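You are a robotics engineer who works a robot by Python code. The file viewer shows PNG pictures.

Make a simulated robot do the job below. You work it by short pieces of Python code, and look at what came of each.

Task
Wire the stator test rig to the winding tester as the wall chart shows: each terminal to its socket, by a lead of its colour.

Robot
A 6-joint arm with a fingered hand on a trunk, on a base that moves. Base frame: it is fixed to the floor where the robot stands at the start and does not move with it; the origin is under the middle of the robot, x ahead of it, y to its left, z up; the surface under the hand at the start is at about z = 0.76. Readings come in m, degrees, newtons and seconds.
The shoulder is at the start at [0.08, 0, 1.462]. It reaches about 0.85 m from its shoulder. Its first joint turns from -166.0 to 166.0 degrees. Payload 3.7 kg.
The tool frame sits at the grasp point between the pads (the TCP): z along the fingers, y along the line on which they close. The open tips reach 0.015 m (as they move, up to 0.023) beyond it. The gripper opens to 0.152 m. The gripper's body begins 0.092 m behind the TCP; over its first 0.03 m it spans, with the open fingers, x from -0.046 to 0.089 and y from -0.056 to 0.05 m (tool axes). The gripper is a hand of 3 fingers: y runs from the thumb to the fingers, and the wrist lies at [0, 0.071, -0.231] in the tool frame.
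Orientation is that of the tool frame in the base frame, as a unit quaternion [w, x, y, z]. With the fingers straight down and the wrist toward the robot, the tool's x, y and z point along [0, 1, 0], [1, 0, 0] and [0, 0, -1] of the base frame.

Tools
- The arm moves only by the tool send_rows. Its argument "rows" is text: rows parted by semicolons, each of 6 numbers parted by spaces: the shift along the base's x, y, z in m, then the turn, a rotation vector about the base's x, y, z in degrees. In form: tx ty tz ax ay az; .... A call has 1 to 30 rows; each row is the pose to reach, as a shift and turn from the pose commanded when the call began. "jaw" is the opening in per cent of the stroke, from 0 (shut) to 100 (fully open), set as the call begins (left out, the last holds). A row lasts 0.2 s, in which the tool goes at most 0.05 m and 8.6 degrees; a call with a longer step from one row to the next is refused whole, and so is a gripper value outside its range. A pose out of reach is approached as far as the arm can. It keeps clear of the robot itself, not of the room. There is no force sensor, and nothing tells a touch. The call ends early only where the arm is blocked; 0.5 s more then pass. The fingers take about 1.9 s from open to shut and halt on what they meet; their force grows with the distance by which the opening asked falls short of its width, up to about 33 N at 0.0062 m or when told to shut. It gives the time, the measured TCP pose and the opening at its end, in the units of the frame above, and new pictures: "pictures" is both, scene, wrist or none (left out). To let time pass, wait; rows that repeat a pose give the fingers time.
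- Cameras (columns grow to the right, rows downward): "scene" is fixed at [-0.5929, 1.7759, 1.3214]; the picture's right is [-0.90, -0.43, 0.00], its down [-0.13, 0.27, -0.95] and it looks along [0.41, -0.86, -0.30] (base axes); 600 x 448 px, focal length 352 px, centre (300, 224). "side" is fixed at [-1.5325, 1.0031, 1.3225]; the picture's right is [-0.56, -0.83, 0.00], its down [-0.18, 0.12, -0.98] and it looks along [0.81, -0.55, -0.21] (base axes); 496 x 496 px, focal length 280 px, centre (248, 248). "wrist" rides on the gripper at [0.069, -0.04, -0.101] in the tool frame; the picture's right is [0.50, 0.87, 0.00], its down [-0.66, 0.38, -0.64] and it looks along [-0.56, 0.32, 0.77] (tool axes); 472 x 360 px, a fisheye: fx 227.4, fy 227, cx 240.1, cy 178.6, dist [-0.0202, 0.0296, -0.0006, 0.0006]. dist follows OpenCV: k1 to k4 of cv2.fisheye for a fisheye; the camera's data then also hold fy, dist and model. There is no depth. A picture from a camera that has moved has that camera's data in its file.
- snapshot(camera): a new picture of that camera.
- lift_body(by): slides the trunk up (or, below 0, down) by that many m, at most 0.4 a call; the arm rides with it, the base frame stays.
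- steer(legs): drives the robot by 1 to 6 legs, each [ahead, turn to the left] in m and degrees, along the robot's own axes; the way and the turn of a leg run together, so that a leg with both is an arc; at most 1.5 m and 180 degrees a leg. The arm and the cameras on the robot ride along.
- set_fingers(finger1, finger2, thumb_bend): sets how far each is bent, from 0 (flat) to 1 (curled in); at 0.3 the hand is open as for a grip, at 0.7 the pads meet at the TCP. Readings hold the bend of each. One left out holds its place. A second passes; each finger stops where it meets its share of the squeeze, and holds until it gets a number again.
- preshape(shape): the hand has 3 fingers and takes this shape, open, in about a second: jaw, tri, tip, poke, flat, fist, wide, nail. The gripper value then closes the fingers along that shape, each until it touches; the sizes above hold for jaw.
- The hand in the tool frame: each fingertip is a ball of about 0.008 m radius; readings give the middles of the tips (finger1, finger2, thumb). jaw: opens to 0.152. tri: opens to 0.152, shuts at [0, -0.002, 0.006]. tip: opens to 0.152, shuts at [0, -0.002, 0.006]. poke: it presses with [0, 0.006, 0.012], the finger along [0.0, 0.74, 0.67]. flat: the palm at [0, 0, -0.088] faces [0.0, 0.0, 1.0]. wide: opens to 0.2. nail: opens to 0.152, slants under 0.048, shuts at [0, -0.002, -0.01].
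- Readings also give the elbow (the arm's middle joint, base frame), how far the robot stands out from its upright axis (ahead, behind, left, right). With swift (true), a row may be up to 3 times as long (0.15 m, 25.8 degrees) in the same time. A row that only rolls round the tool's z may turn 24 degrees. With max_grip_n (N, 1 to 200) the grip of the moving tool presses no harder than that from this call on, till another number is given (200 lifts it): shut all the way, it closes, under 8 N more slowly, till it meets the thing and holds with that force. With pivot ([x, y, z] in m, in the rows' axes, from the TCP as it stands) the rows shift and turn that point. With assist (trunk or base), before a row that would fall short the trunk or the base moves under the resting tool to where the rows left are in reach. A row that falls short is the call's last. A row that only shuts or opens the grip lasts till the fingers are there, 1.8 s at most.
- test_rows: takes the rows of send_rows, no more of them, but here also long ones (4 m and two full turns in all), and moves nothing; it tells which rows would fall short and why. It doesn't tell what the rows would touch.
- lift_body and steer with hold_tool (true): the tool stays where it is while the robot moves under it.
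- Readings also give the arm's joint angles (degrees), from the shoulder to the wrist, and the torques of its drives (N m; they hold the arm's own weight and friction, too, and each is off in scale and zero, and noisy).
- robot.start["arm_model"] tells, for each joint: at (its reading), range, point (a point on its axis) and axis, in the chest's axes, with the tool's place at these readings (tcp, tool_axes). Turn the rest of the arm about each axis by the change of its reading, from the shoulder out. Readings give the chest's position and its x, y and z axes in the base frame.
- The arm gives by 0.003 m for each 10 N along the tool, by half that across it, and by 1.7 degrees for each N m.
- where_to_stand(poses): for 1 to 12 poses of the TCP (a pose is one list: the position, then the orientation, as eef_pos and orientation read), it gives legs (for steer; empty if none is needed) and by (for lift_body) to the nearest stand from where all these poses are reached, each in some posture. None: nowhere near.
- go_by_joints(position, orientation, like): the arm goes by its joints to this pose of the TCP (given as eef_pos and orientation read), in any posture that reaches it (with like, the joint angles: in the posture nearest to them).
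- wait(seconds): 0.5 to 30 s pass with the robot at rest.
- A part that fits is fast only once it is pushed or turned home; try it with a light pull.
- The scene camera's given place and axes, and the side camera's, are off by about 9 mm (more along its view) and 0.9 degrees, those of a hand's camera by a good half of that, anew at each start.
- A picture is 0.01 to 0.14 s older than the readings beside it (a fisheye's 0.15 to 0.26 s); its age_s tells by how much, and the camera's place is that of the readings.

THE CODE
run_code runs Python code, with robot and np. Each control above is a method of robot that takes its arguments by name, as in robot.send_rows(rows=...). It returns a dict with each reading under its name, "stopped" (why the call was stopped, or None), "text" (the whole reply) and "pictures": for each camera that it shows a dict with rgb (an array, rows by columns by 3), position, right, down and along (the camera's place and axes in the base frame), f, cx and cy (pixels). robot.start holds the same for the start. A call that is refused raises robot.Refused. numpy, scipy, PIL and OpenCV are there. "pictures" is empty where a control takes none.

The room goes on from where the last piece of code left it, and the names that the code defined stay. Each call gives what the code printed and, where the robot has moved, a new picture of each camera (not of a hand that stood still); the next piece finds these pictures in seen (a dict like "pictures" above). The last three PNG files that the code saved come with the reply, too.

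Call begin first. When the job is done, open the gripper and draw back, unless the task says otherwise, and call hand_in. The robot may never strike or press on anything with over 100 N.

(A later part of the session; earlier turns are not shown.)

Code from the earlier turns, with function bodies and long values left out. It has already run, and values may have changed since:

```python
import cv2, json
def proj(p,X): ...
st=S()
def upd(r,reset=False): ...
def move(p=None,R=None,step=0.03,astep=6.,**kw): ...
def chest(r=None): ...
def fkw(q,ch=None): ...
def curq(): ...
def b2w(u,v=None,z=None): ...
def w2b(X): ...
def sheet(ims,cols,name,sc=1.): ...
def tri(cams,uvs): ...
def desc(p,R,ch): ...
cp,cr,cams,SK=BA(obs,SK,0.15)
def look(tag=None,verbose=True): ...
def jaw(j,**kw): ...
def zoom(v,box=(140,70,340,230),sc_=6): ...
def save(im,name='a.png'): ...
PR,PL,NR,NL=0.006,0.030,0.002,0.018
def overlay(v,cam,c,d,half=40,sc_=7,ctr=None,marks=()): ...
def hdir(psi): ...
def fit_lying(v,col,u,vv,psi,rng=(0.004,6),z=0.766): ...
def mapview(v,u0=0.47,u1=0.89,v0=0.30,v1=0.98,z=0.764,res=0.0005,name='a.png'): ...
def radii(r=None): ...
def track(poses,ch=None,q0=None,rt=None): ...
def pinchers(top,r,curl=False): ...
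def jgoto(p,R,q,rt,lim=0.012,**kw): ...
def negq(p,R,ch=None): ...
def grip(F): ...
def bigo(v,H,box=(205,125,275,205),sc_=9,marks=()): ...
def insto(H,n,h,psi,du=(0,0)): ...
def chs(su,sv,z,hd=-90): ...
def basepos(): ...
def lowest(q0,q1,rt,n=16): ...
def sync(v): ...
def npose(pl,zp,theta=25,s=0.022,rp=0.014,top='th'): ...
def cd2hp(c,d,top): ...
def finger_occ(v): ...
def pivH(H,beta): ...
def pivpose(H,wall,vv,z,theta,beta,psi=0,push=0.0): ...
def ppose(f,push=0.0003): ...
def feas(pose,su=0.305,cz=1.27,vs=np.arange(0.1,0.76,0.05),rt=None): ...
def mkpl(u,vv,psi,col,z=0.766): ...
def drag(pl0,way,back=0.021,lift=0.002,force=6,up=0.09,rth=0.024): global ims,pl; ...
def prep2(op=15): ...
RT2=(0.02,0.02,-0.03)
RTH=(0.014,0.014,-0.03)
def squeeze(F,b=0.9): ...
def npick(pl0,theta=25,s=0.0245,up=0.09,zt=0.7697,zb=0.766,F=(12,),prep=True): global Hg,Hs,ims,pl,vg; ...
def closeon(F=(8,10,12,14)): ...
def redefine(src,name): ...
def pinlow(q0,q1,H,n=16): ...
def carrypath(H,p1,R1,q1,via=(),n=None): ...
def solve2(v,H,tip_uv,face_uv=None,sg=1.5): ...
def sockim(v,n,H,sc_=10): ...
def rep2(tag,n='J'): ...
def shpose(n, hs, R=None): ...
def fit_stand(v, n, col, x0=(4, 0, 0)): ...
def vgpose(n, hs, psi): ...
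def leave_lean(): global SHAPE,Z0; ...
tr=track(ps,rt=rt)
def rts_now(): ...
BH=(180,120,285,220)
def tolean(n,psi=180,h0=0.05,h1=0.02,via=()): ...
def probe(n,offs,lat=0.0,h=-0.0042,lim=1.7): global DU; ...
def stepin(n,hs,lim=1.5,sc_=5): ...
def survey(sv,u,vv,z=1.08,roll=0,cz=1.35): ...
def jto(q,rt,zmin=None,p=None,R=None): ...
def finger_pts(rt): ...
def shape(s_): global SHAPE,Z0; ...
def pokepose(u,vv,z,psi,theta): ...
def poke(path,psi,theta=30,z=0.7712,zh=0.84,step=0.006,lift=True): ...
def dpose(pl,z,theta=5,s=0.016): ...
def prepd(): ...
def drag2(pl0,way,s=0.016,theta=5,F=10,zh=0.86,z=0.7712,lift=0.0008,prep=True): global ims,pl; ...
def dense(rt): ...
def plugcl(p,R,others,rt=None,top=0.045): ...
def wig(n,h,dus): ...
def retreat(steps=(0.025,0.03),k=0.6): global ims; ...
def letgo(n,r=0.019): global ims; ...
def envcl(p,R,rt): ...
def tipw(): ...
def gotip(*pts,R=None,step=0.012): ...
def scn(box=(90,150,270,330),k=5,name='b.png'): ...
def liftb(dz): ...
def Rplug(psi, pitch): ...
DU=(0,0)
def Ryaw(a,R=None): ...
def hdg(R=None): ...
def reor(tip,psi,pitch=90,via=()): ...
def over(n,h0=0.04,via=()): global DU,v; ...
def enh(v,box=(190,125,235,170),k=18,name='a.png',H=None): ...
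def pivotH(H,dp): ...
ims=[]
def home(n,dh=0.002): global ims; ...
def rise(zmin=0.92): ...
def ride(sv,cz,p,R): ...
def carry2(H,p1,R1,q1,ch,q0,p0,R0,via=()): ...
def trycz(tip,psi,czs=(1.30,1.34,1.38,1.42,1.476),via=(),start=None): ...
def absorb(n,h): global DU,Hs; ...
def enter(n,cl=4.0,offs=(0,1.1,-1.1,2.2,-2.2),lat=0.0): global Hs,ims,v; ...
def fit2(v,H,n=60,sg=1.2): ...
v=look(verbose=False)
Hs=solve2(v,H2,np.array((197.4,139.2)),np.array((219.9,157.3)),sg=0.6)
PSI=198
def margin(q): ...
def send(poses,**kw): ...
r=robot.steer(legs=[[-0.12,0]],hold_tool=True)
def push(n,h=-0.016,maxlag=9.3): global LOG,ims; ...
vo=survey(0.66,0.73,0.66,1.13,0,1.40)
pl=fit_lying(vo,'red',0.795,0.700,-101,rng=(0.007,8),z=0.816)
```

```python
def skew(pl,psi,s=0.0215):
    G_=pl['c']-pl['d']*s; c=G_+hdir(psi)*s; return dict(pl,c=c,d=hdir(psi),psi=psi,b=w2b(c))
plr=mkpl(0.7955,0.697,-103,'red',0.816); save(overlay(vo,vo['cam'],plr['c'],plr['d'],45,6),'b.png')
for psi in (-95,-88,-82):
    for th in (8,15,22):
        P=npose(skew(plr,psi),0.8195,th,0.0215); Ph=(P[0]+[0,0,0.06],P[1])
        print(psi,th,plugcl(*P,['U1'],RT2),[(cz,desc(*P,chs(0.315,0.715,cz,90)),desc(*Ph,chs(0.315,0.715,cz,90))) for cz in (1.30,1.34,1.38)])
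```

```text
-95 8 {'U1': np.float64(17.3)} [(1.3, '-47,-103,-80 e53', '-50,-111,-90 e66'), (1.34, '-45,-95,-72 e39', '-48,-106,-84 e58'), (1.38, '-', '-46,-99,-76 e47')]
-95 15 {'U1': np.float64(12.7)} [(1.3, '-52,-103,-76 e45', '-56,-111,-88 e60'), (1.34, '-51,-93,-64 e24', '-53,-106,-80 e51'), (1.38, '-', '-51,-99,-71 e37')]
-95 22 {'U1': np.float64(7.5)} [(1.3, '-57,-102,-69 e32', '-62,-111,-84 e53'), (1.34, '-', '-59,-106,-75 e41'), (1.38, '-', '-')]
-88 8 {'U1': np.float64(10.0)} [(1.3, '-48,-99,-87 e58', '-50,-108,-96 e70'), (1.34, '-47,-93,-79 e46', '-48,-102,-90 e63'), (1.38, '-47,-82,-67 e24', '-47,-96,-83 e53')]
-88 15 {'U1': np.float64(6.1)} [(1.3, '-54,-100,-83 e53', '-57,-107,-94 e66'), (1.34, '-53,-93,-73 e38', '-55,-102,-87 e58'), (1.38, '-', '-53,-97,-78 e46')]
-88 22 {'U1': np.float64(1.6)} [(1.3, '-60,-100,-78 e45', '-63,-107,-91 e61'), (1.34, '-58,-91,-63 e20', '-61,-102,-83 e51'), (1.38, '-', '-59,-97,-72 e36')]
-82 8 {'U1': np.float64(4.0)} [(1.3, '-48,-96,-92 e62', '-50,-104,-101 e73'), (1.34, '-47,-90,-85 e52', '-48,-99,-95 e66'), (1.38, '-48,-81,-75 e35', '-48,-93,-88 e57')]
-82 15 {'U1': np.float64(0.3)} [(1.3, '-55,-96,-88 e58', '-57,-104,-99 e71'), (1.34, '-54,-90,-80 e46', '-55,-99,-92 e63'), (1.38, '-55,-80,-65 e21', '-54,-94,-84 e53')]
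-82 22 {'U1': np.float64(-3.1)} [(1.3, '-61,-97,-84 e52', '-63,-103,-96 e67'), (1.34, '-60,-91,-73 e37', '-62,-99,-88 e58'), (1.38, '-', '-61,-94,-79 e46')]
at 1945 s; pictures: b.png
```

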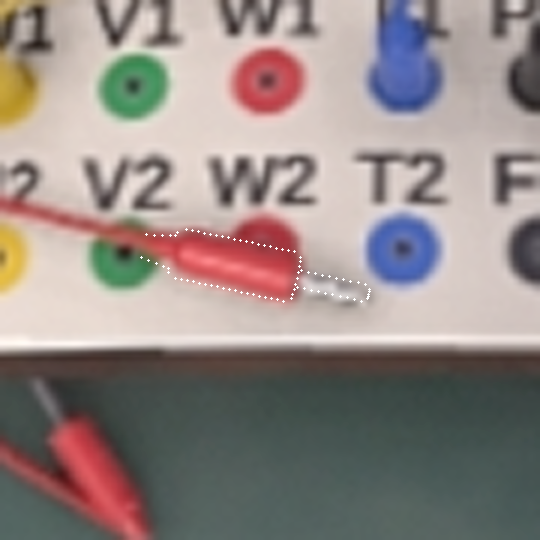

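```python
pl=skew(plr,-97); TH=20; P=npose(pl,0.88,TH,0.0215); print(plugcl(*npose(pl,0.8195,TH,0.0215),['U1','T1'],RT2))
ride(0.715,1.335,*P); print(basepos(),curq().round()); r=robot.lift_body(by=-0.03); upd(r,True)
tr=track([npose(pl,z,TH,0.0215) for z in (0.85,0.835,0.819)],rt=RT2); print(tr); assert tr and tr['margin']>1.5
move(*npose(pl,0.838,TH,0.0215),step=0.006); v=look(); 
if v['nf']>=5: sync(v)
save(overlay(v,v['cam'],plr['c'],plr['d'],50,8),'a.png')
```

```text
{'U1': np.float64(10.9), 'T1': np.float64(39.7)}
base {'u': 0.317, 'v': 0.637, 'hd': 90.2, 'su': 0.314, 'sv': 0.721, 'z': 1.334}
Traceback (most recent call last):
  File "code249", line 2, in <module>
    ride(0.715,1.335,*P); print(basepos(),curq().round()); r=robot.lift_body(by=-0.03); upd(r,True)
    ~~~~^^^^^^^^^^^^^^^^
  File "code217", line 18, in ride
    jto(negq(p,R),rt,p=p,R=R)
    ~~~^^^^^^^^^^^^^^^^^^^^^^
  File "code152", line 3, in jto
    assert lw.min()>min(z,0.93),lw
           ^^^^^^^^^^^^^^^^^^^^
AssertionError: [1.022 0.989 0.96  0.935 0.913 0.895 0.882 0.865 0.848 0.835 0.827 0.823
 0.824 0.829 0.838 0.852 0.87 ]
at 1956 s; pictures: scene, wrist, side
```

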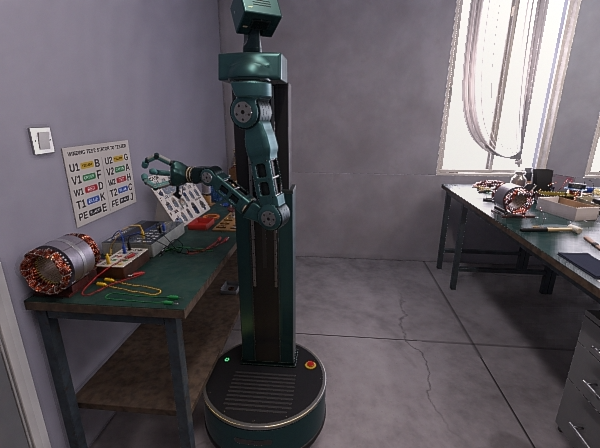

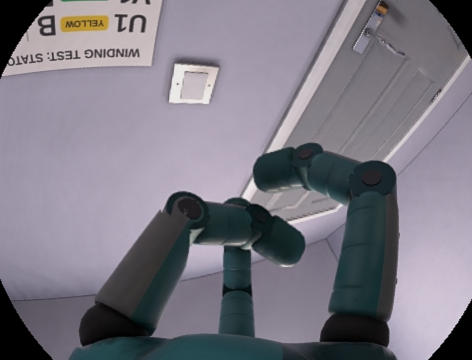

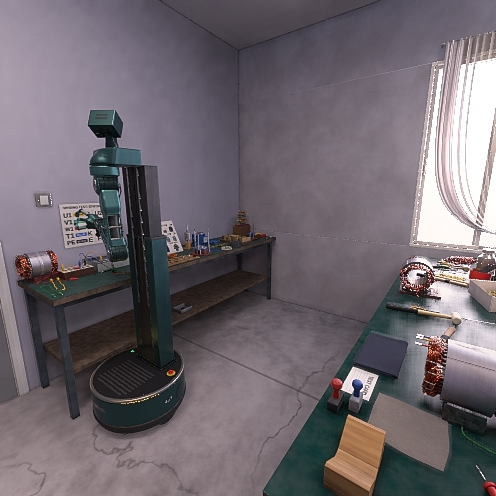

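```python
def jto(q,rt,zmin=None,p=None,R=None):
    lw=lowest(curq(),q,rt); z=min(lw[0],lw[-1])-0.02 if zmin is None else zmin
    p_,R_=fkw(q) if p is None else (p,R)
    if lw.min()>min(z,0.93): jgoto(p_,R_,q,rt,lim=0.015); return
    dz=min(0.925-lw.min(),1.478-chest()[0][2]); assert lw.min()+dz>min(z+0.02,0.9),lw
    r=robot.lift_body(by=float(dz)); upd(r,True); jgoto(p_+[0,0,dz],R_,q,rt,lim=0.015); r=robot.lift_body(by=-float(dz)); upd(r,True); move(p_,R_)
jto(negq(*P),RT2,p=P[0],R=P[1]); print(basepos(),curq().round()); r=robot.lift_body(by=-0.03); upd(r,True)
tr=track([npose(pl,z,TH,0.0215) for z in (0.85,0.835,0.819)],rt=RT2); print(tr); assert tr and tr['margin']>1.5
move(*npose(pl,0.838,TH,0.0215),step=0.006); v=look(); 
if v['nf']>=5: sync(v)
save(overlay(v,v['cam'],plr['c'],plr['d'],50,8),'a.png')
```

```text
{'u': np.float64(0.317), 'v': np.float64(0.637), 'hd': 90.2, 'su': np.float64(0.316), 'sv': np.float64(0.716), 'z': np.float64(1.336)} [  75.   43.    0.   44.  -57. -108.  -76.]
{'margin': np.float64(7.5), 'jump': np.float64(8.9), 'q': array([  75.,   47.,    0.,   29.,  -55., -101.,  -66.]), 'cl': {'arm': (0.06, 'stator'), 'fing': (-0.002, 'rig'), 'body': (0.034, 'stator')}}
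loc n=16 med px 0.05 true-cmd mm [ 0.7 -0.1  0.8] deg [0.05 0.02 0.23] true-read [ 1.3 -0.7  0.4]
at 1969 s; pictures: scene, wrist, side, a.png
```

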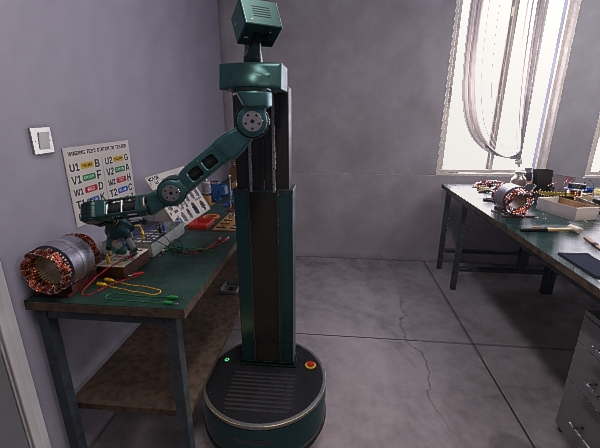

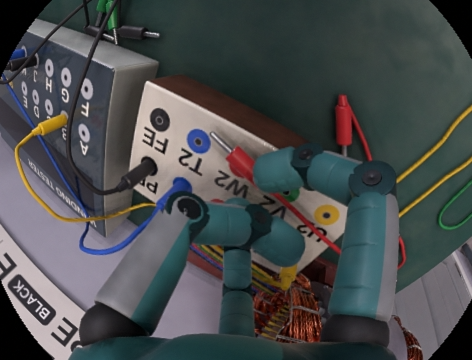

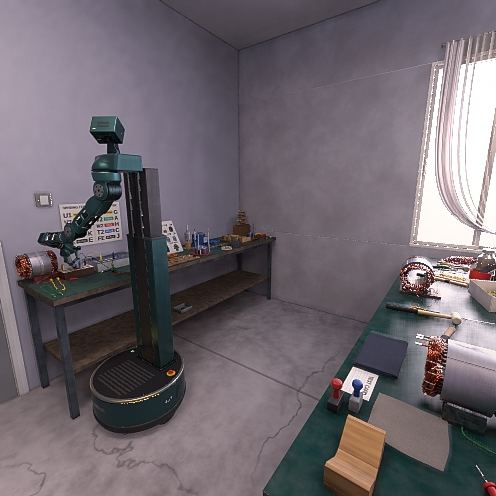

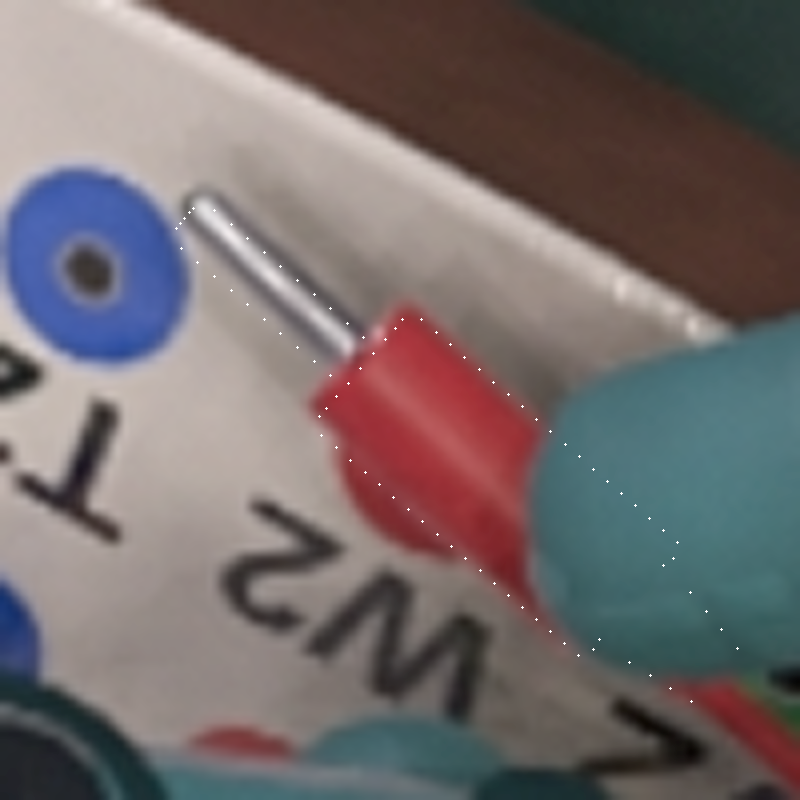

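```python
pl=skew(mkpl(0.7946,0.6966,-105,'red',0.816),-97)
move(*npose(pl,0.825,TH,0.0215),step=0.004); v=look(); 
if v['nf']>=5: sync(v)
t0=st.r['joint torques'][1]; move(*npose(pl,0.8196,TH,0.0215),step=0.003); v=look(); print(st.r['joint torques'][1]-t0); ims=[zoom(v,(185,125,275,215),4)]
closeon(); v=look(verbose=False); ims.append(zoom(v,(185,125,275,215),4)); move(st.p+[0,0,0.012],step=0.004)
for f in (14,22,33): squeeze(f,0.95)
vg=look(verbose=False); print(radii()); ims.append(zoom(vg,(185,125,275,215),4)); sheet(ims,3,'b.png')
Hs=fit2(vg,dict(Hs,col='red',x=np.array([-12,0,27,66,0.])),n=100); save(bigo(vg,Hs,BH,7),'a.png')
```

```text
loc n=12 med px 0.07 true-cmd mm [ 0.   0.1 -0.4] deg [ 0.05 -0.01  0.26] true-read [-0.7 -0.4 -0.6]
loc n=12 med px 0.06 true-cmd mm [-0.3  0.2  0.6] deg [ 0.08 -0.04 -0.25] true-read [ 0.6 -0.6  0.3]
-0.08999999999999986
 close 8 [(14.7, -8.2), (13.7, -8.0)]
[(11.9, -1.4), (11.6, -1.0), (-29.6, -40.4)]
held [-13.   -0.   29.2  60.7  -0.5] 21 [(11.9, -1.4), (11.6, -1.0)]
at 1982 s; pictures: scene, wrist, side, b.png, a.png
```

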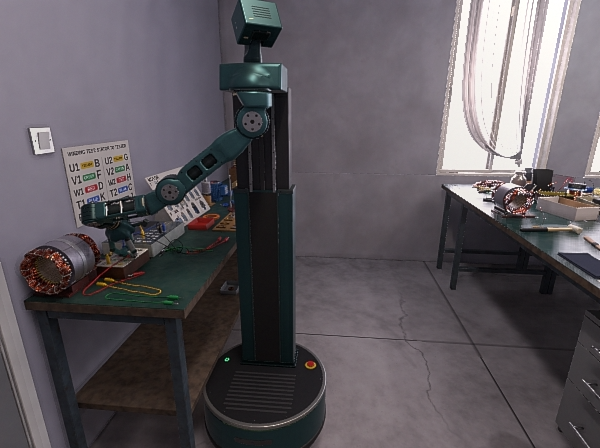

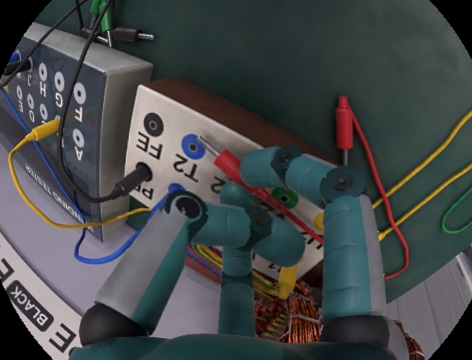

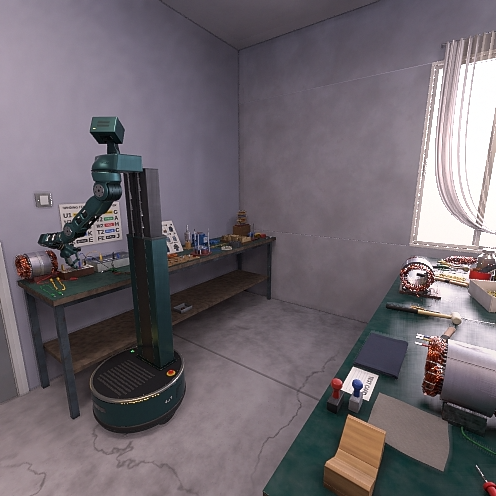

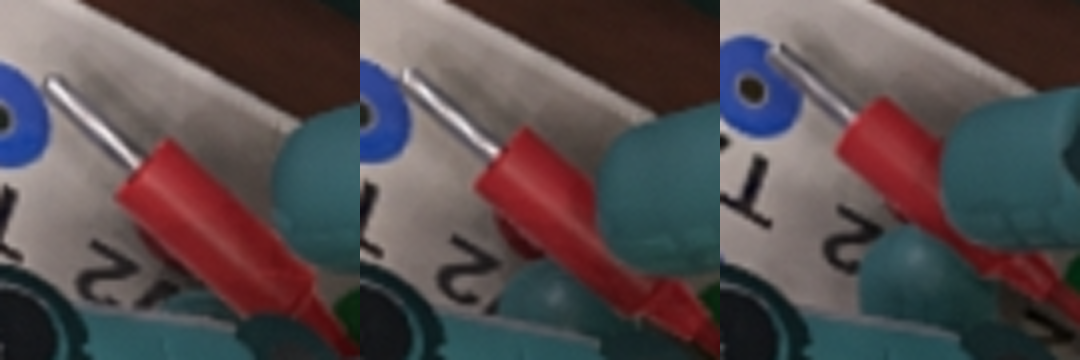

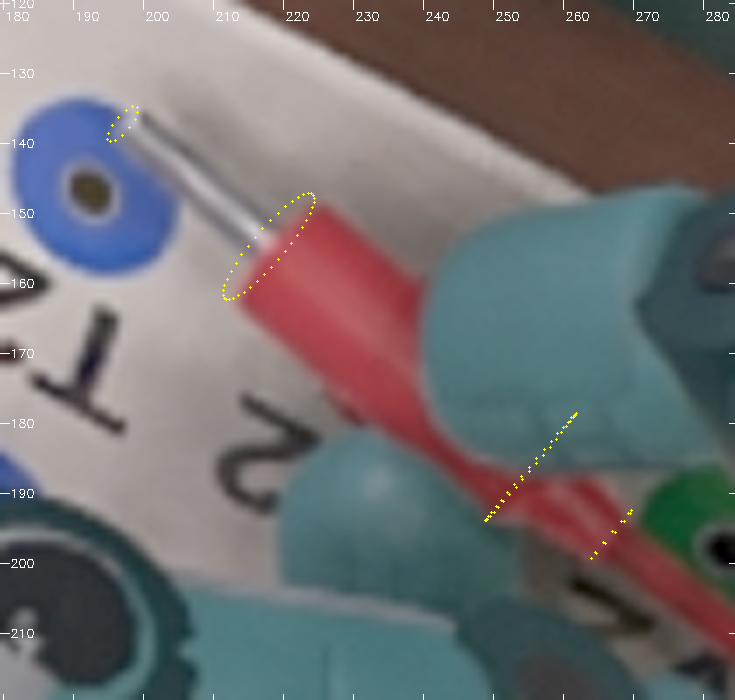

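```python
liftb(1.478-chest()[0][2]); R1_=Rplug(-55,3)
for tip in ((0.77,0.72,1.05),(0.77,0.70,1.2),(0.76,0.68,1.29),(0.72,0.64,1.28),(0.72,0.64,1.22),(0.66,0.73,1.12)): print(tip,desc(b2w(*tip)-R1_@Hs['tip'],R1_,chest()))
gotip((0.77,0.71,1.03),R=R1_,step=0.008); gotip((0.77,0.70,1.2),(0.76,0.68,1.29),step=0.01); st.r=robot.wait(seconds=1.0); v=look(verbose=False); scn((90,200,220,310),6,'b.png'); save(zoom(v,(240,40,400,200),5),'a.png')
```

```text
chest 1.475 [0.795 0.672 0.98 ] [(11.9, -1.4), (11.6, -1.0)]
(0.77, 0.72, 1.05) -65,-93,-116 e97
(0.77, 0.7, 1.2) -67,-103,-144 e115
(0.76, 0.68, 1.29) -70,-108,-162 e122
(0.72, 0.64, 1.28) -68,-110,-169 e134
(0.72, 0.64, 1.22) -65,-105,-157 e132
(0.66, 0.73, 1.12) -75,-109,-133 e126
[0.77 0.71 1.03] [  65.   15.    0.   96.  -65.  -91. -114.] [(11.9, -1.4), (11.6, -1.0)]
[0.76 0.68 1.29] [  69.   40.    0.  123.  -71. -109. -163.] [(11.9, -1.4), (11.6, -1.0)]
at 1996 s; pictures: scene, wrist, side, b.png, a.png
```

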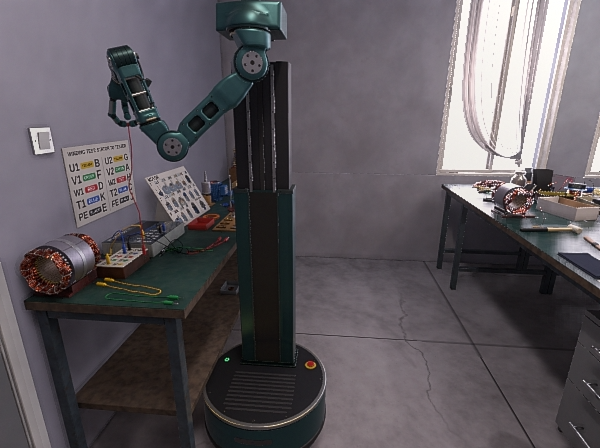

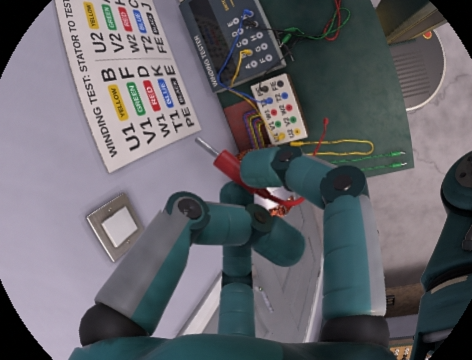

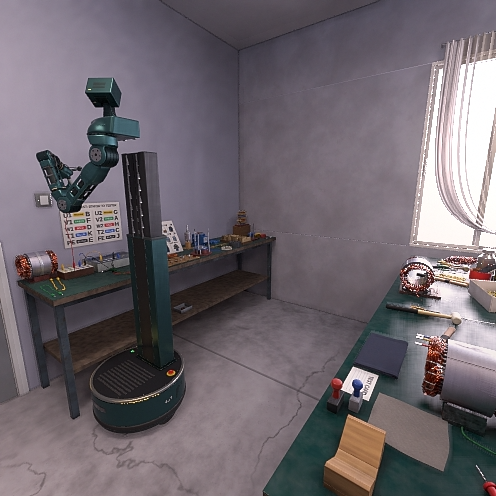

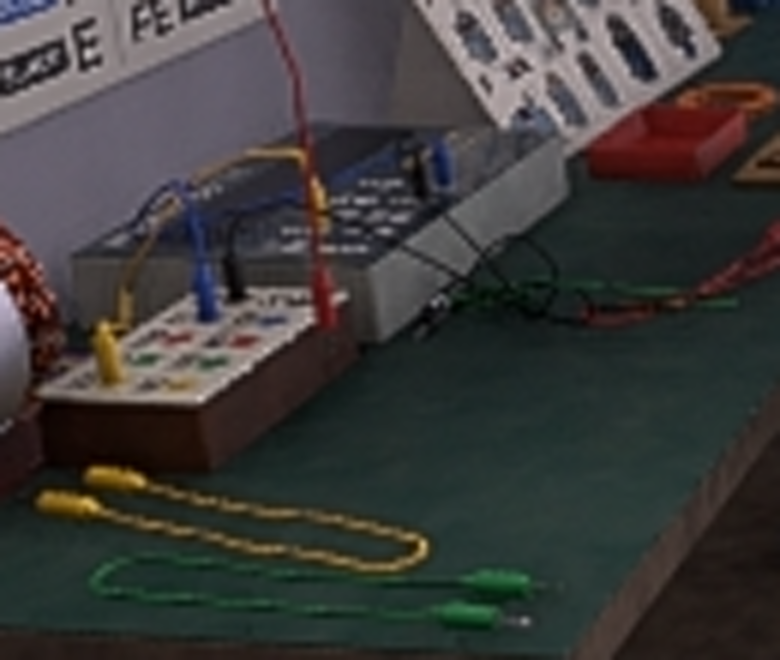

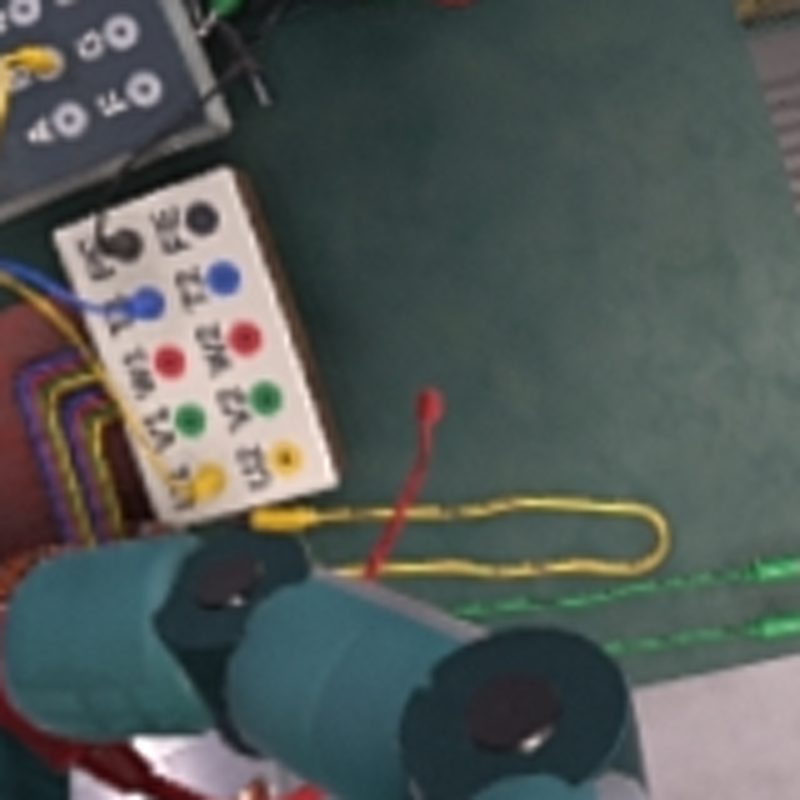

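```python
sc=seen['scene']; dsc=np.array([90+212.5/6-0.5,200+362.5/6-0.5])-proj(sc,SK['V2']); print(dsc)
def hangpos(v,uvw,uvs):
    # wrist pixel of the hanging plug (body), scene pixel of its front face -> bench position of the face
    P=w2b(tri([v['cam'],sc],[uvw,np.array(uvs)-dsc])); print('face',P.round(3),'hang',(tipw()[2]-P[2]+0.018).round(3)); return P
def laydown(P,touch,psi,far=(0.04,0.10,0.16)):
    T=tipw(); T0=np.array([T[0]+touch[0]-P[0],T[1]+touch[1]-P[1],T[2]-(P[2]-0.018-0.760)]); b=-np.array([np.cos(np.radians(psi)),np.sin(np.radians(psi)),0])
    gotip(T0+[0,0,min(0.035,T[2]-T0[2])],step=0.006); st.r=robot.wait(seconds=0.7)
    gotip(T0+[0,0,0.002],T0+b*far[0]+[0,0,-0.017],T0+b*far[1]+[0,0,-0.048],T0+b*far[2]+[0,0,-0.10],step=0.007)
P=hangpos(v,(326,120),(90+326/6-0.5,200+327/6-0.5))
```

```text
[-1.52248037  0.99074755]
face [0.715 0.76  0.845] hang 0.463
at 1996 s; pictures: none, as the robot has not moved
```

```python
gotip((0.76,0.68,1.262),step=0.006); P=P+[0,0,-0.028]; laydown(P,(0.705,0.675),-50); v=look(verbose=False); mapview(v,u0=0.52,u1=0.82,v0=0.55,v1=0.90,res=0.0005); scn((90,200,220,310),6,'b.png')
```

```text
[0.76  0.68  1.262] [  69.   36.    0.  122.  -70. -107. -159.] [(11.9, -1.4), (11.6, -1.0)]
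[0.75  0.595 1.258] [  82.   32.    0.  130.  -59. -105. -164.] [(11.9, -1.4), (11.6, -1.0)]
[0.647 0.717 1.123] [  53.    7.    0.  131.  -76. -109. -135.] [(11.9, -1.4), (11.6, -1.0)]
at 2010 s; pictures: scene, wrist, side, a.png, b.png
```

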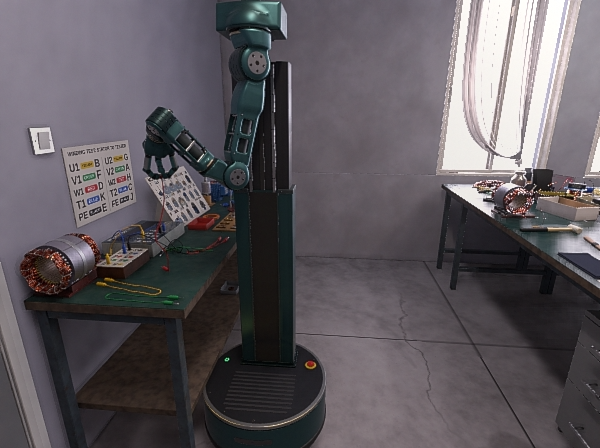

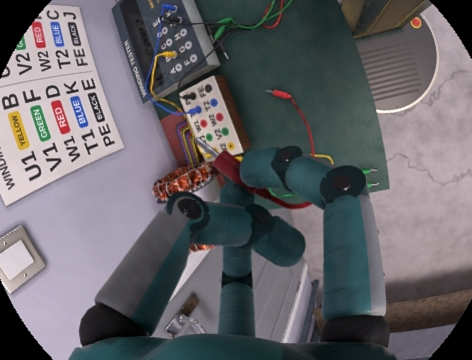

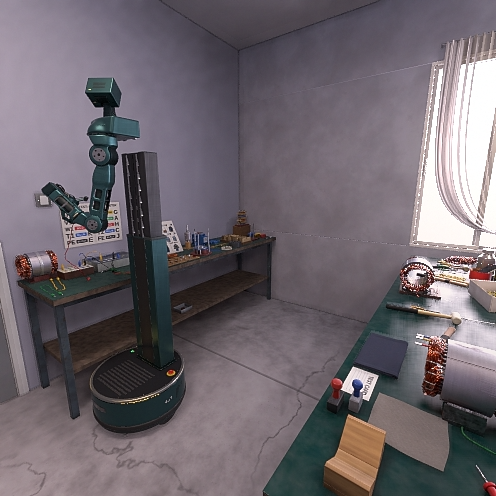

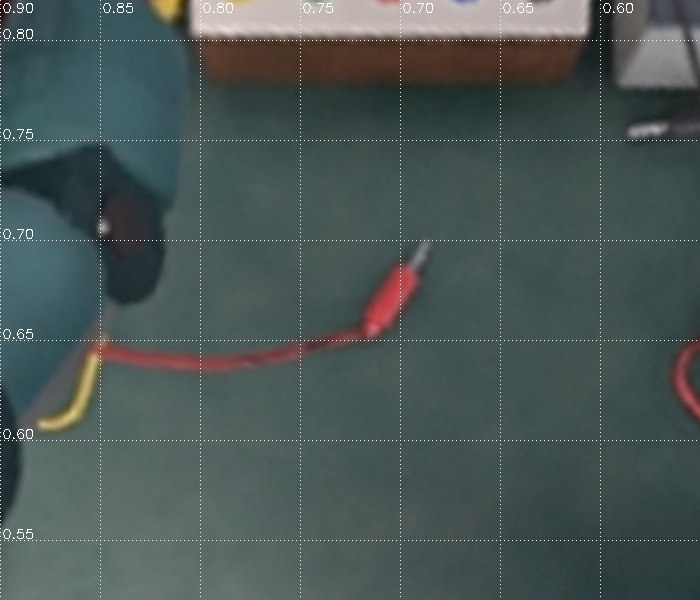

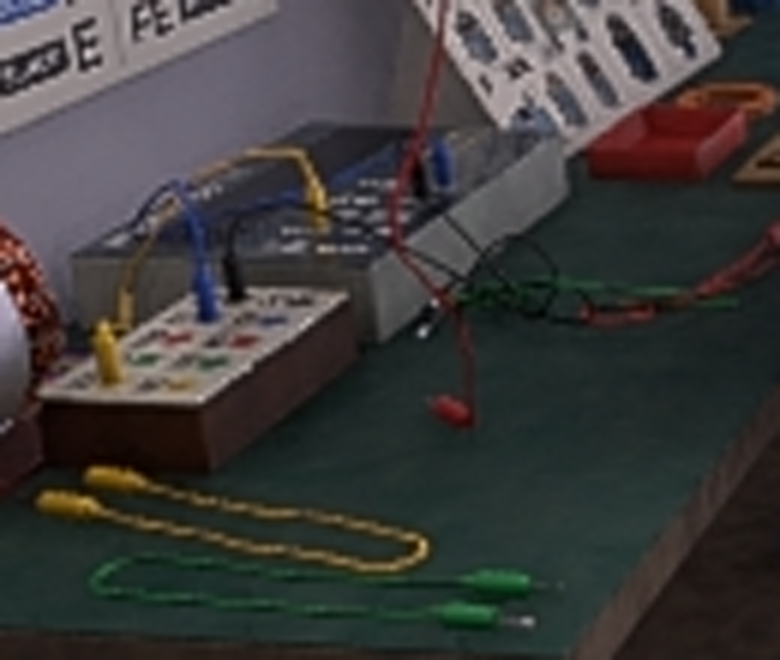

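```python
gotip((0.65,0.77,1.04),step=0.01); liftb(-0.09); gotip((0.68,0.75,0.90),step=0.01); scn((90,200,220,310),6,'a.png')
for psi in (170,175,180): print(psi,plugcl(*insto(Hs,'W1',-0.02,psi),['T1','U1']))
trycz((0.76,0.71,0.87),200,czs=(1.385,)); reor((0.76,0.71,0.87),200); v=look(verbose=False); H2=fit2(v,Hs,n=60); save(bigo(v,H2,BH,6),'b.png')
```

```text
[0.65 0.77 1.04] [  45.    5.    0.  112.  -73. -110. -113.] [(11.9, -1.4), (11.6, -1.0)]
chest 1.385 [0.648 0.771 0.952] [(11.9, -1.4), (11.6, -1.0)]
[0.68 0.75 0.9 ] [  52.    5.    0.  101.  -68. -100. -103.] [(11.9, -1.4), (11.6, -1.0)]
170 {'T1': np.float64(8.1), 'U1': np.float64(16.2)}
175 {'T1': np.float64(5.2), 'U1': np.float64(20.3)}
180 {'T1': np.float64(2.4), 'U1': np.float64(24.4)}
1.385 {'margin': np.float64(11.6), 'jump': np.float64(3.8), 'q': array([104.,  -1.,   0., 107.,  12., -89., -33.]), 'cl': {'arm': (0.248, 'table'), 'fing': (0.1, 'rig'), 'body': (0.142, 'table')}}
[0.76 0.71 0.87] [104.  -1.   0. 106.  12. -89. -33.] [(11.9, -1.4), (11.6, -1.0)]
held [-12.4  -0.   30.2  62.7  -0.6] 16 [(11.9, -1.4), (11.6, -1.0)]
at 2022 s; pictures: scene, wrist, side, a.png, b.png
```

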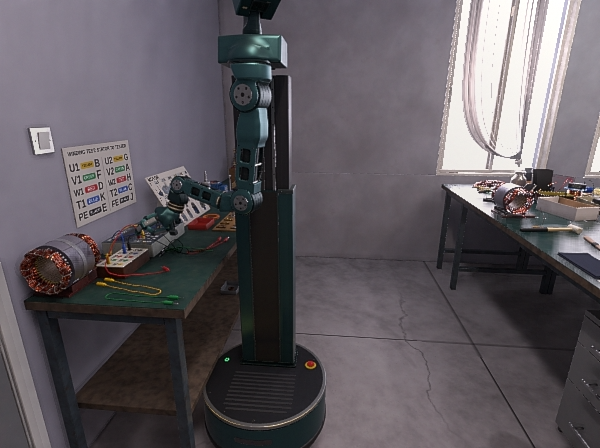

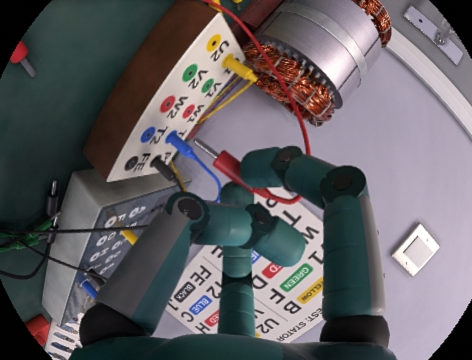

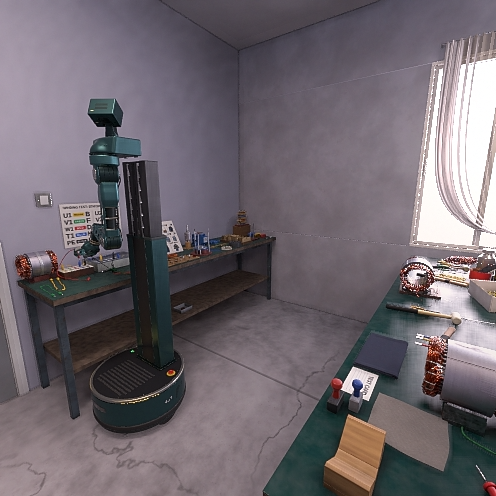

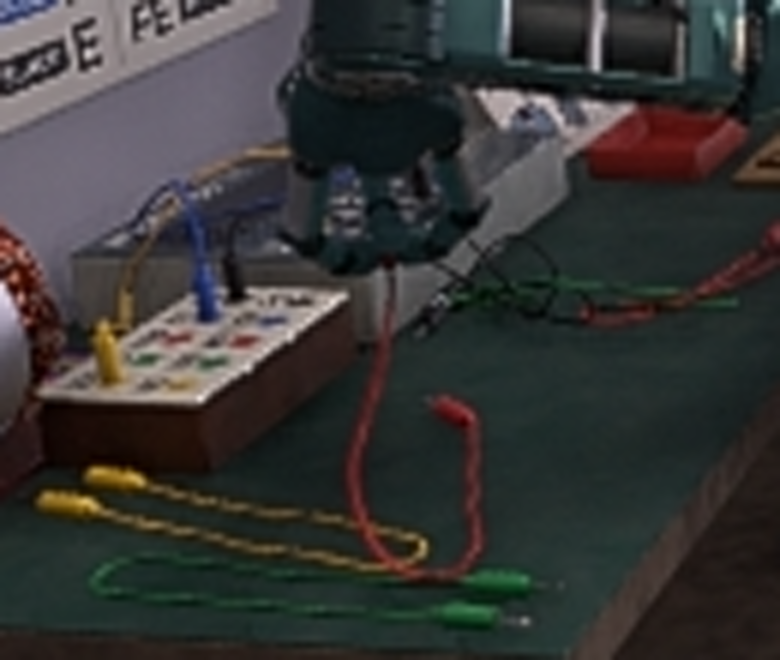

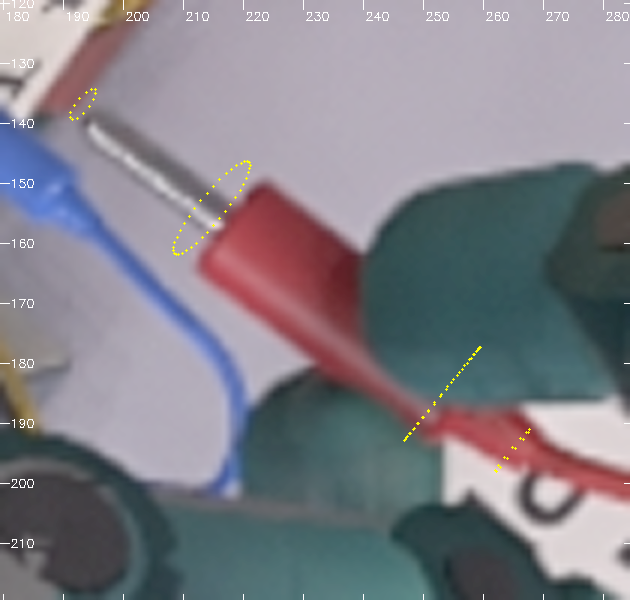

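```python
Hs=solve2(v,dict(H2,x=np.array([-13,0,27.5,64,-0.6])),np.array((194.9,139.1)),np.array((218.2,156.6)),sg=0.6)
def enter(n,cl=3.0,offs=(0,1.1,-1.1,-2.2,2.2,-3.3),lat=0.0):
    global ims,Hs,v
    if offs: v=probe(n,offs,lat); print('DU',DU)
    ims=[sockim(v,n,Hs,5)]
    if DU is None: save(sockim(v,n,Hs,11),'a.png'); return False
    if np.linalg.norm(DU)>0.0005: absorb(n,-0.0045)
    box='tester' if len(n)==1 else 'rig'; C=lambda h:envcl(*insto(Hs,n,h,PSI),RTH).get(box,30)
    h=-0.012 if C(-0.012)>=4 else -0.008
    stepin(n,(-0.008,-0.012) if h<-0.01 else (h,),4.5)
    for i in range(6):
        if C(-0.020)>=cl: break
        Hs=pivotH(Hs,3); h=-0.012 if C(-0.012)>=4 else h; move(*insto(Hs,n,h,PSI,DU),step=0.002,astep=1.5)
    if i: stepin(n,(-0.012,),9)
    print(Hs['x'].round(1),envcl(*insto(Hs,n,-0.020,PSI),RTH)); sheet(ims,4,'a.png'); return True
PSI=176; print(envcl(*insto(Hs,'W1',-0.008,PSI),RTH)); over('W1',h0=0.03,via=[(0.81,0.712,0.855)])
```

```text
held [-13.2   0.2  27.3  65.4  -0.4]
{'rig': 5}
9 {'margin': np.float64(28.3), 'jump': np.float64(6.2), 'q': array([ 91.,   9.,   0.,  77.,  -1., -60.,   3.]), 'cl': {'arm': (0.171, 'rig'), 'fing': (0.007, 'rig'), 'body': (0.043, 'rig')}}
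loc n=13 med px 0.08 true-cmd mm [ 0.6  0.2 -1.5] deg [0.08 0.15 0.08] true-read [ 1.1 -0.4 -0.7]
[(11.9, -1.4), (11.6, -1.0), (-29.6, -40.4)]
loc n=13 med px 0.07 true-cmd mm [ 0.8 -0.   0.6] deg [-0.36 -0.45  0.07] true-read [-0.1  0.2 -1.2]
at 2026 s; pictures: scene, wrist, side, a.png
```

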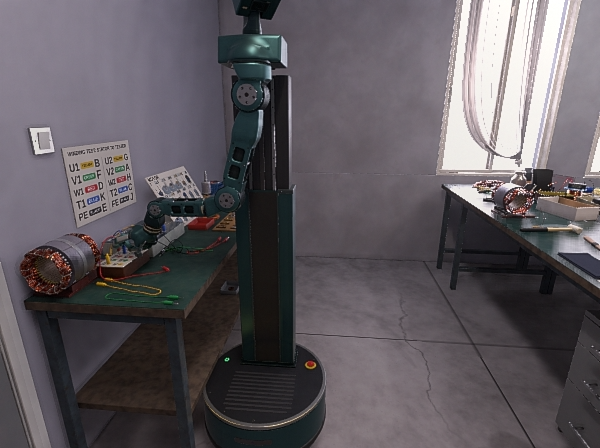

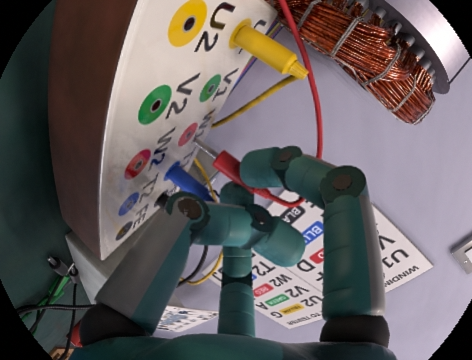

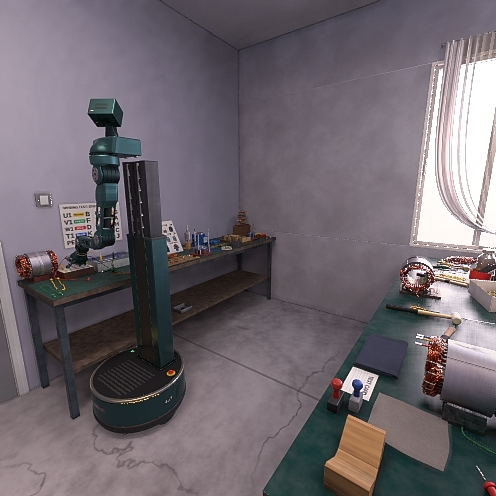

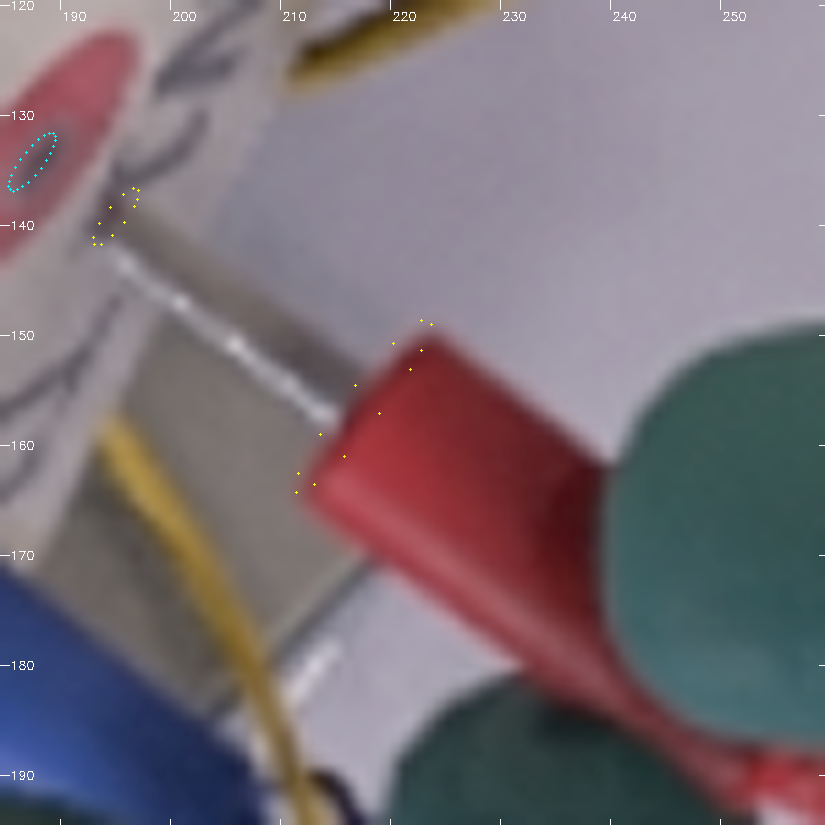

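```python
Hs=solve2(v,Hs,np.array((194.5,139.9)),np.array((218.0,157.1)),sg=0.5); ok=enter('W1')
```

```text
held [-13.4   0.1  26.8  66.5  -0.5]
off 0 [ 0.9 -0.3  3.6] 9 6.16
off 1.1 [-0.4  0.1  0.5] 8 8.3
DU [ 0.00088447 -0.00065399]
absorbed [-13.5   0.1  26.5  67.8   0.3]
-0.008 [-0.  -0.   1.9] 7 [6.64, -0.33, 3.62] [(11.9, -1.4), (11.6, -1.0), (-29.6, -40.4)]
-0.012 [-0.3 -0.5  0.5] 10 [9.16, -0.26, 4.4] [(11.9, -1.4), (11.6, -1.0), (-29.6, -40.4)]
[-12.3   0.1  29.9  52.8   0.3] {'rig': 4}
at 2040 s; pictures: scene, wrist, side, a.png
```

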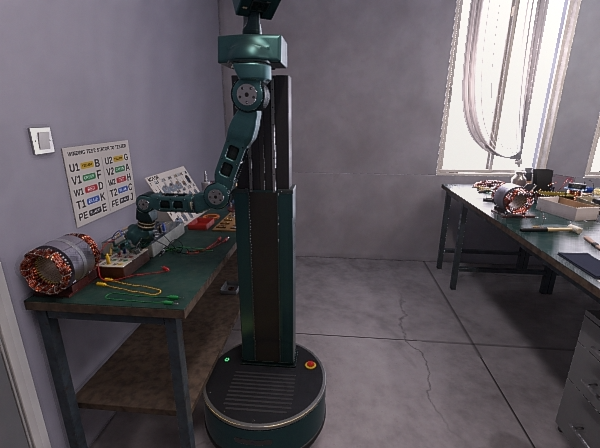

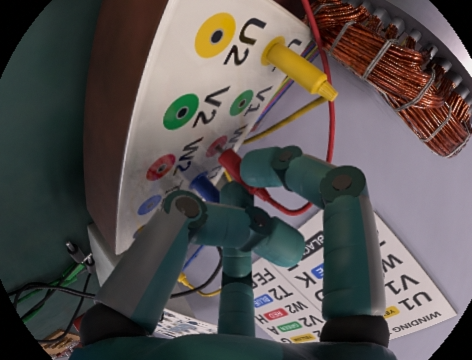

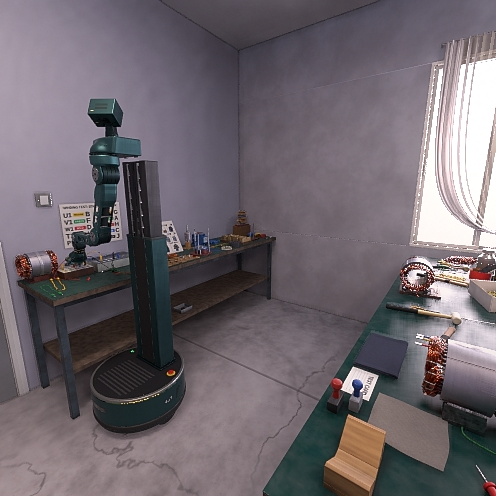

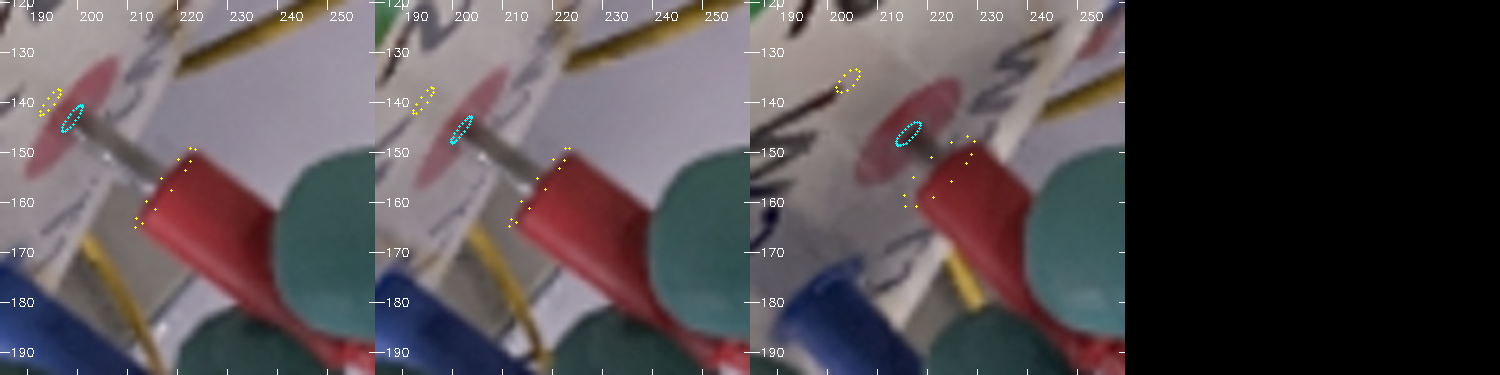

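```python
ck=push('W1')
if ck: letgo('W1',r=0.018)
```

```text
-0.0160 lag [ 0.1 -0.7  3.2] depth -12.8 nf 10 tq 7.7 [(11.9, -1.4), (11.6, -1.0)]
-0.0180 lag [-0.2 -0.8  4. ] depth -14.0 nf 9 tq 7.3 [(11.9, -1.4), (11.6, -1.0)]
-0.0200 lag [-0.1 -0.4  4.8] depth -15.2 nf 7 tq 5.9 [(11.9, -1.4), (11.6, -1.0)]
-0.0220 lag [ 0.5 -0.4  5.8] depth -16.2 nf 7 tq 5.8 [(11.9, -1.4), (11.6, -1.0)]
-0.0240 lag [ 0.3 -0.4  6.1] depth -17.9 nf 7 tq 5.5 [(11.9, -1.4), (11.6, -1.0)]
-0.0260 lag [ 0.1 -0.5  6.4] depth -19.6 nf 7 tq 4.7 [(11.9, -1.4), (11.6, -1.0)]
-0.0280 lag [ 0.5 -0.4  7.4] depth -20.6 nf 7 tq 4.6 [(11.9, -1.4), (11.6, -1.0)]
-0.0300 lag [-0.1 -0.3  7.5] depth -22.5 nf 6 tq 5.2 [(11.9, -1.4), (11.6, -1.0)]
-0.0320 lag [-0.7  0.1  7. ] depth -25.0 nf 6 tq 5.3 [(11.9, -1.4), (11.6, -1.0)]
-0.0340 lag [-0.7 -0.2  8.4] depth -25.6 nf 6 tq 4.4 [(11.9, -1.4), (11.6, -1.0)]
NO CLICK
at 2051 s; pictures: scene, wrist, side, a.png
```

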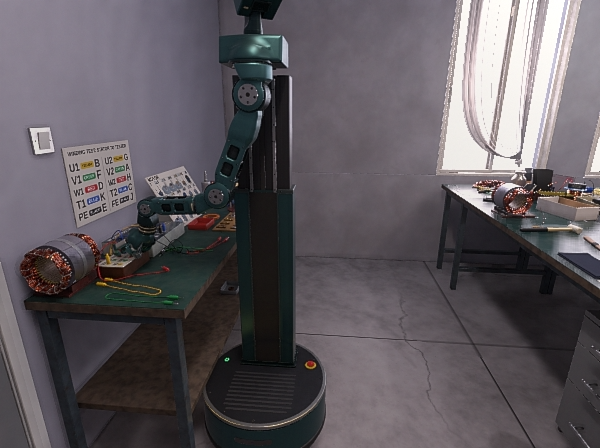

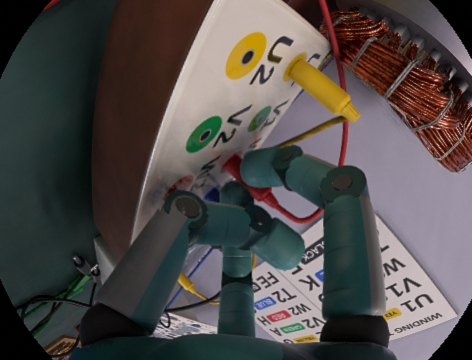

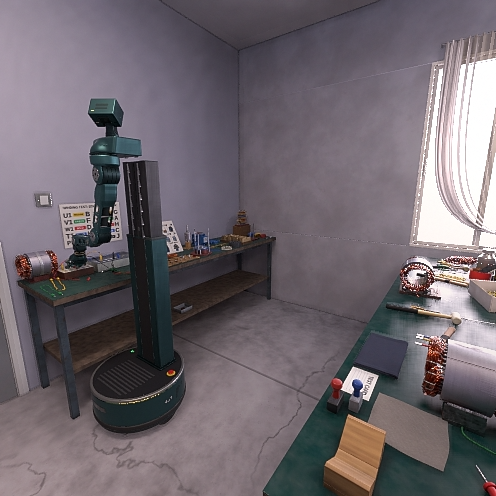

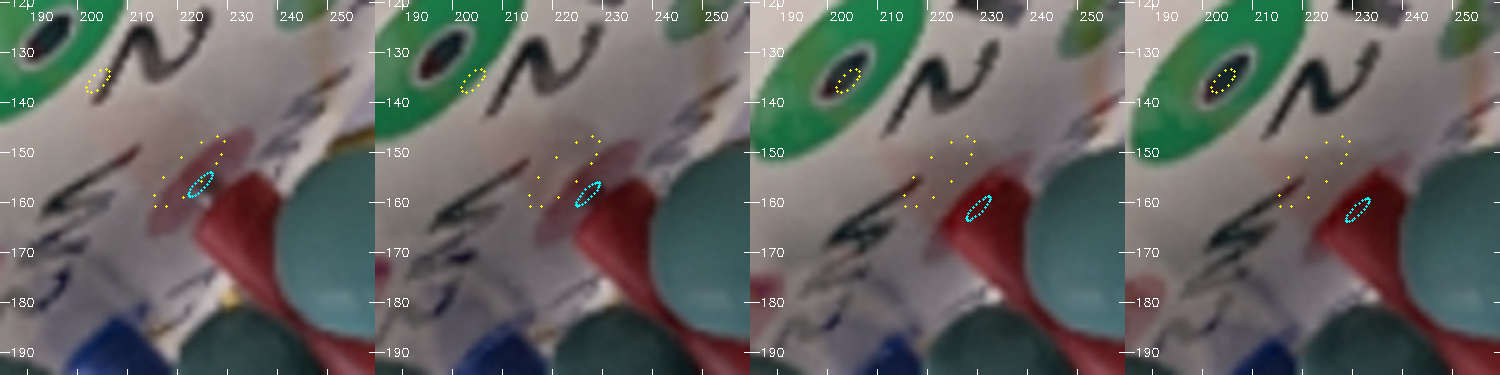

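```python
LOG[-1]=(0,0,-24.0); move(*insto(Hs,'W1',-0.024,PSI,DU),step=0.002); grip(200); pinchers('th',0.018); move(st.p-st.R[:,2]*[1,1,0.6]*0.012,step=0.004); v=look()
def stand(v,n,k=12,half=32):
    c=proj(v['cam'],SK[n]+[0,0,0.014]); box=(int(c[0])-half,int(c[1])-half,int(c[0])+half,int(c[1])+half); im=zoom(v,box,k).copy(); a=np.linspace(0,2*np.pi,20)
    for h in (0,PL):
        for uv in proj(v['cam'],SK[n]+np.c_[PR*np.cos(a),PR*np.sin(a),h+0*a]): cv2.circle(im,tuple(int(round(t)) for t in (uv-box[:2]+0.5)*k-0.5),1,(255,255,255),-1)
    return im
print(PL,NL); sheet([stand(v,'W1',10),stand(v,'U1',7,46)],2,'a.png')
```

```text
loc n=8 med px 0.09 true-cmd mm [-1.1 -0.4  0.6] deg [ 0.08 -0.1   0.35] true-read [ 0.  -0.9 -0.1]
0.03 0.018
Traceback (most recent call last):
  File "code259", line 7, in <module>
    print(PL,NL); sheet([stand(v,'W1',10),stand(v,'U1',7,46)],2,'a.png')
                  ~~~~~^^^^^^^^^^^^^^^^^^^^^^^^^^^^^^^^^^^^^^^^^^^^^^^^^
  File "code9", line 14, in sheet
    for k,i in enumerate(ims): o[k//cols*h:k//cols*h+h,k%cols*w_:k%cols*w_+w_]=i
                               ~^^^^^^^^^^^^^^^^^^^^^^^^^^^^^^^^^^^^^^^^^^^^^^
ValueError: could not broadcast input array from shape (644,644,3) into shape (640,640,3)
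at 2056 s; pictures: scene, wrist, side
```

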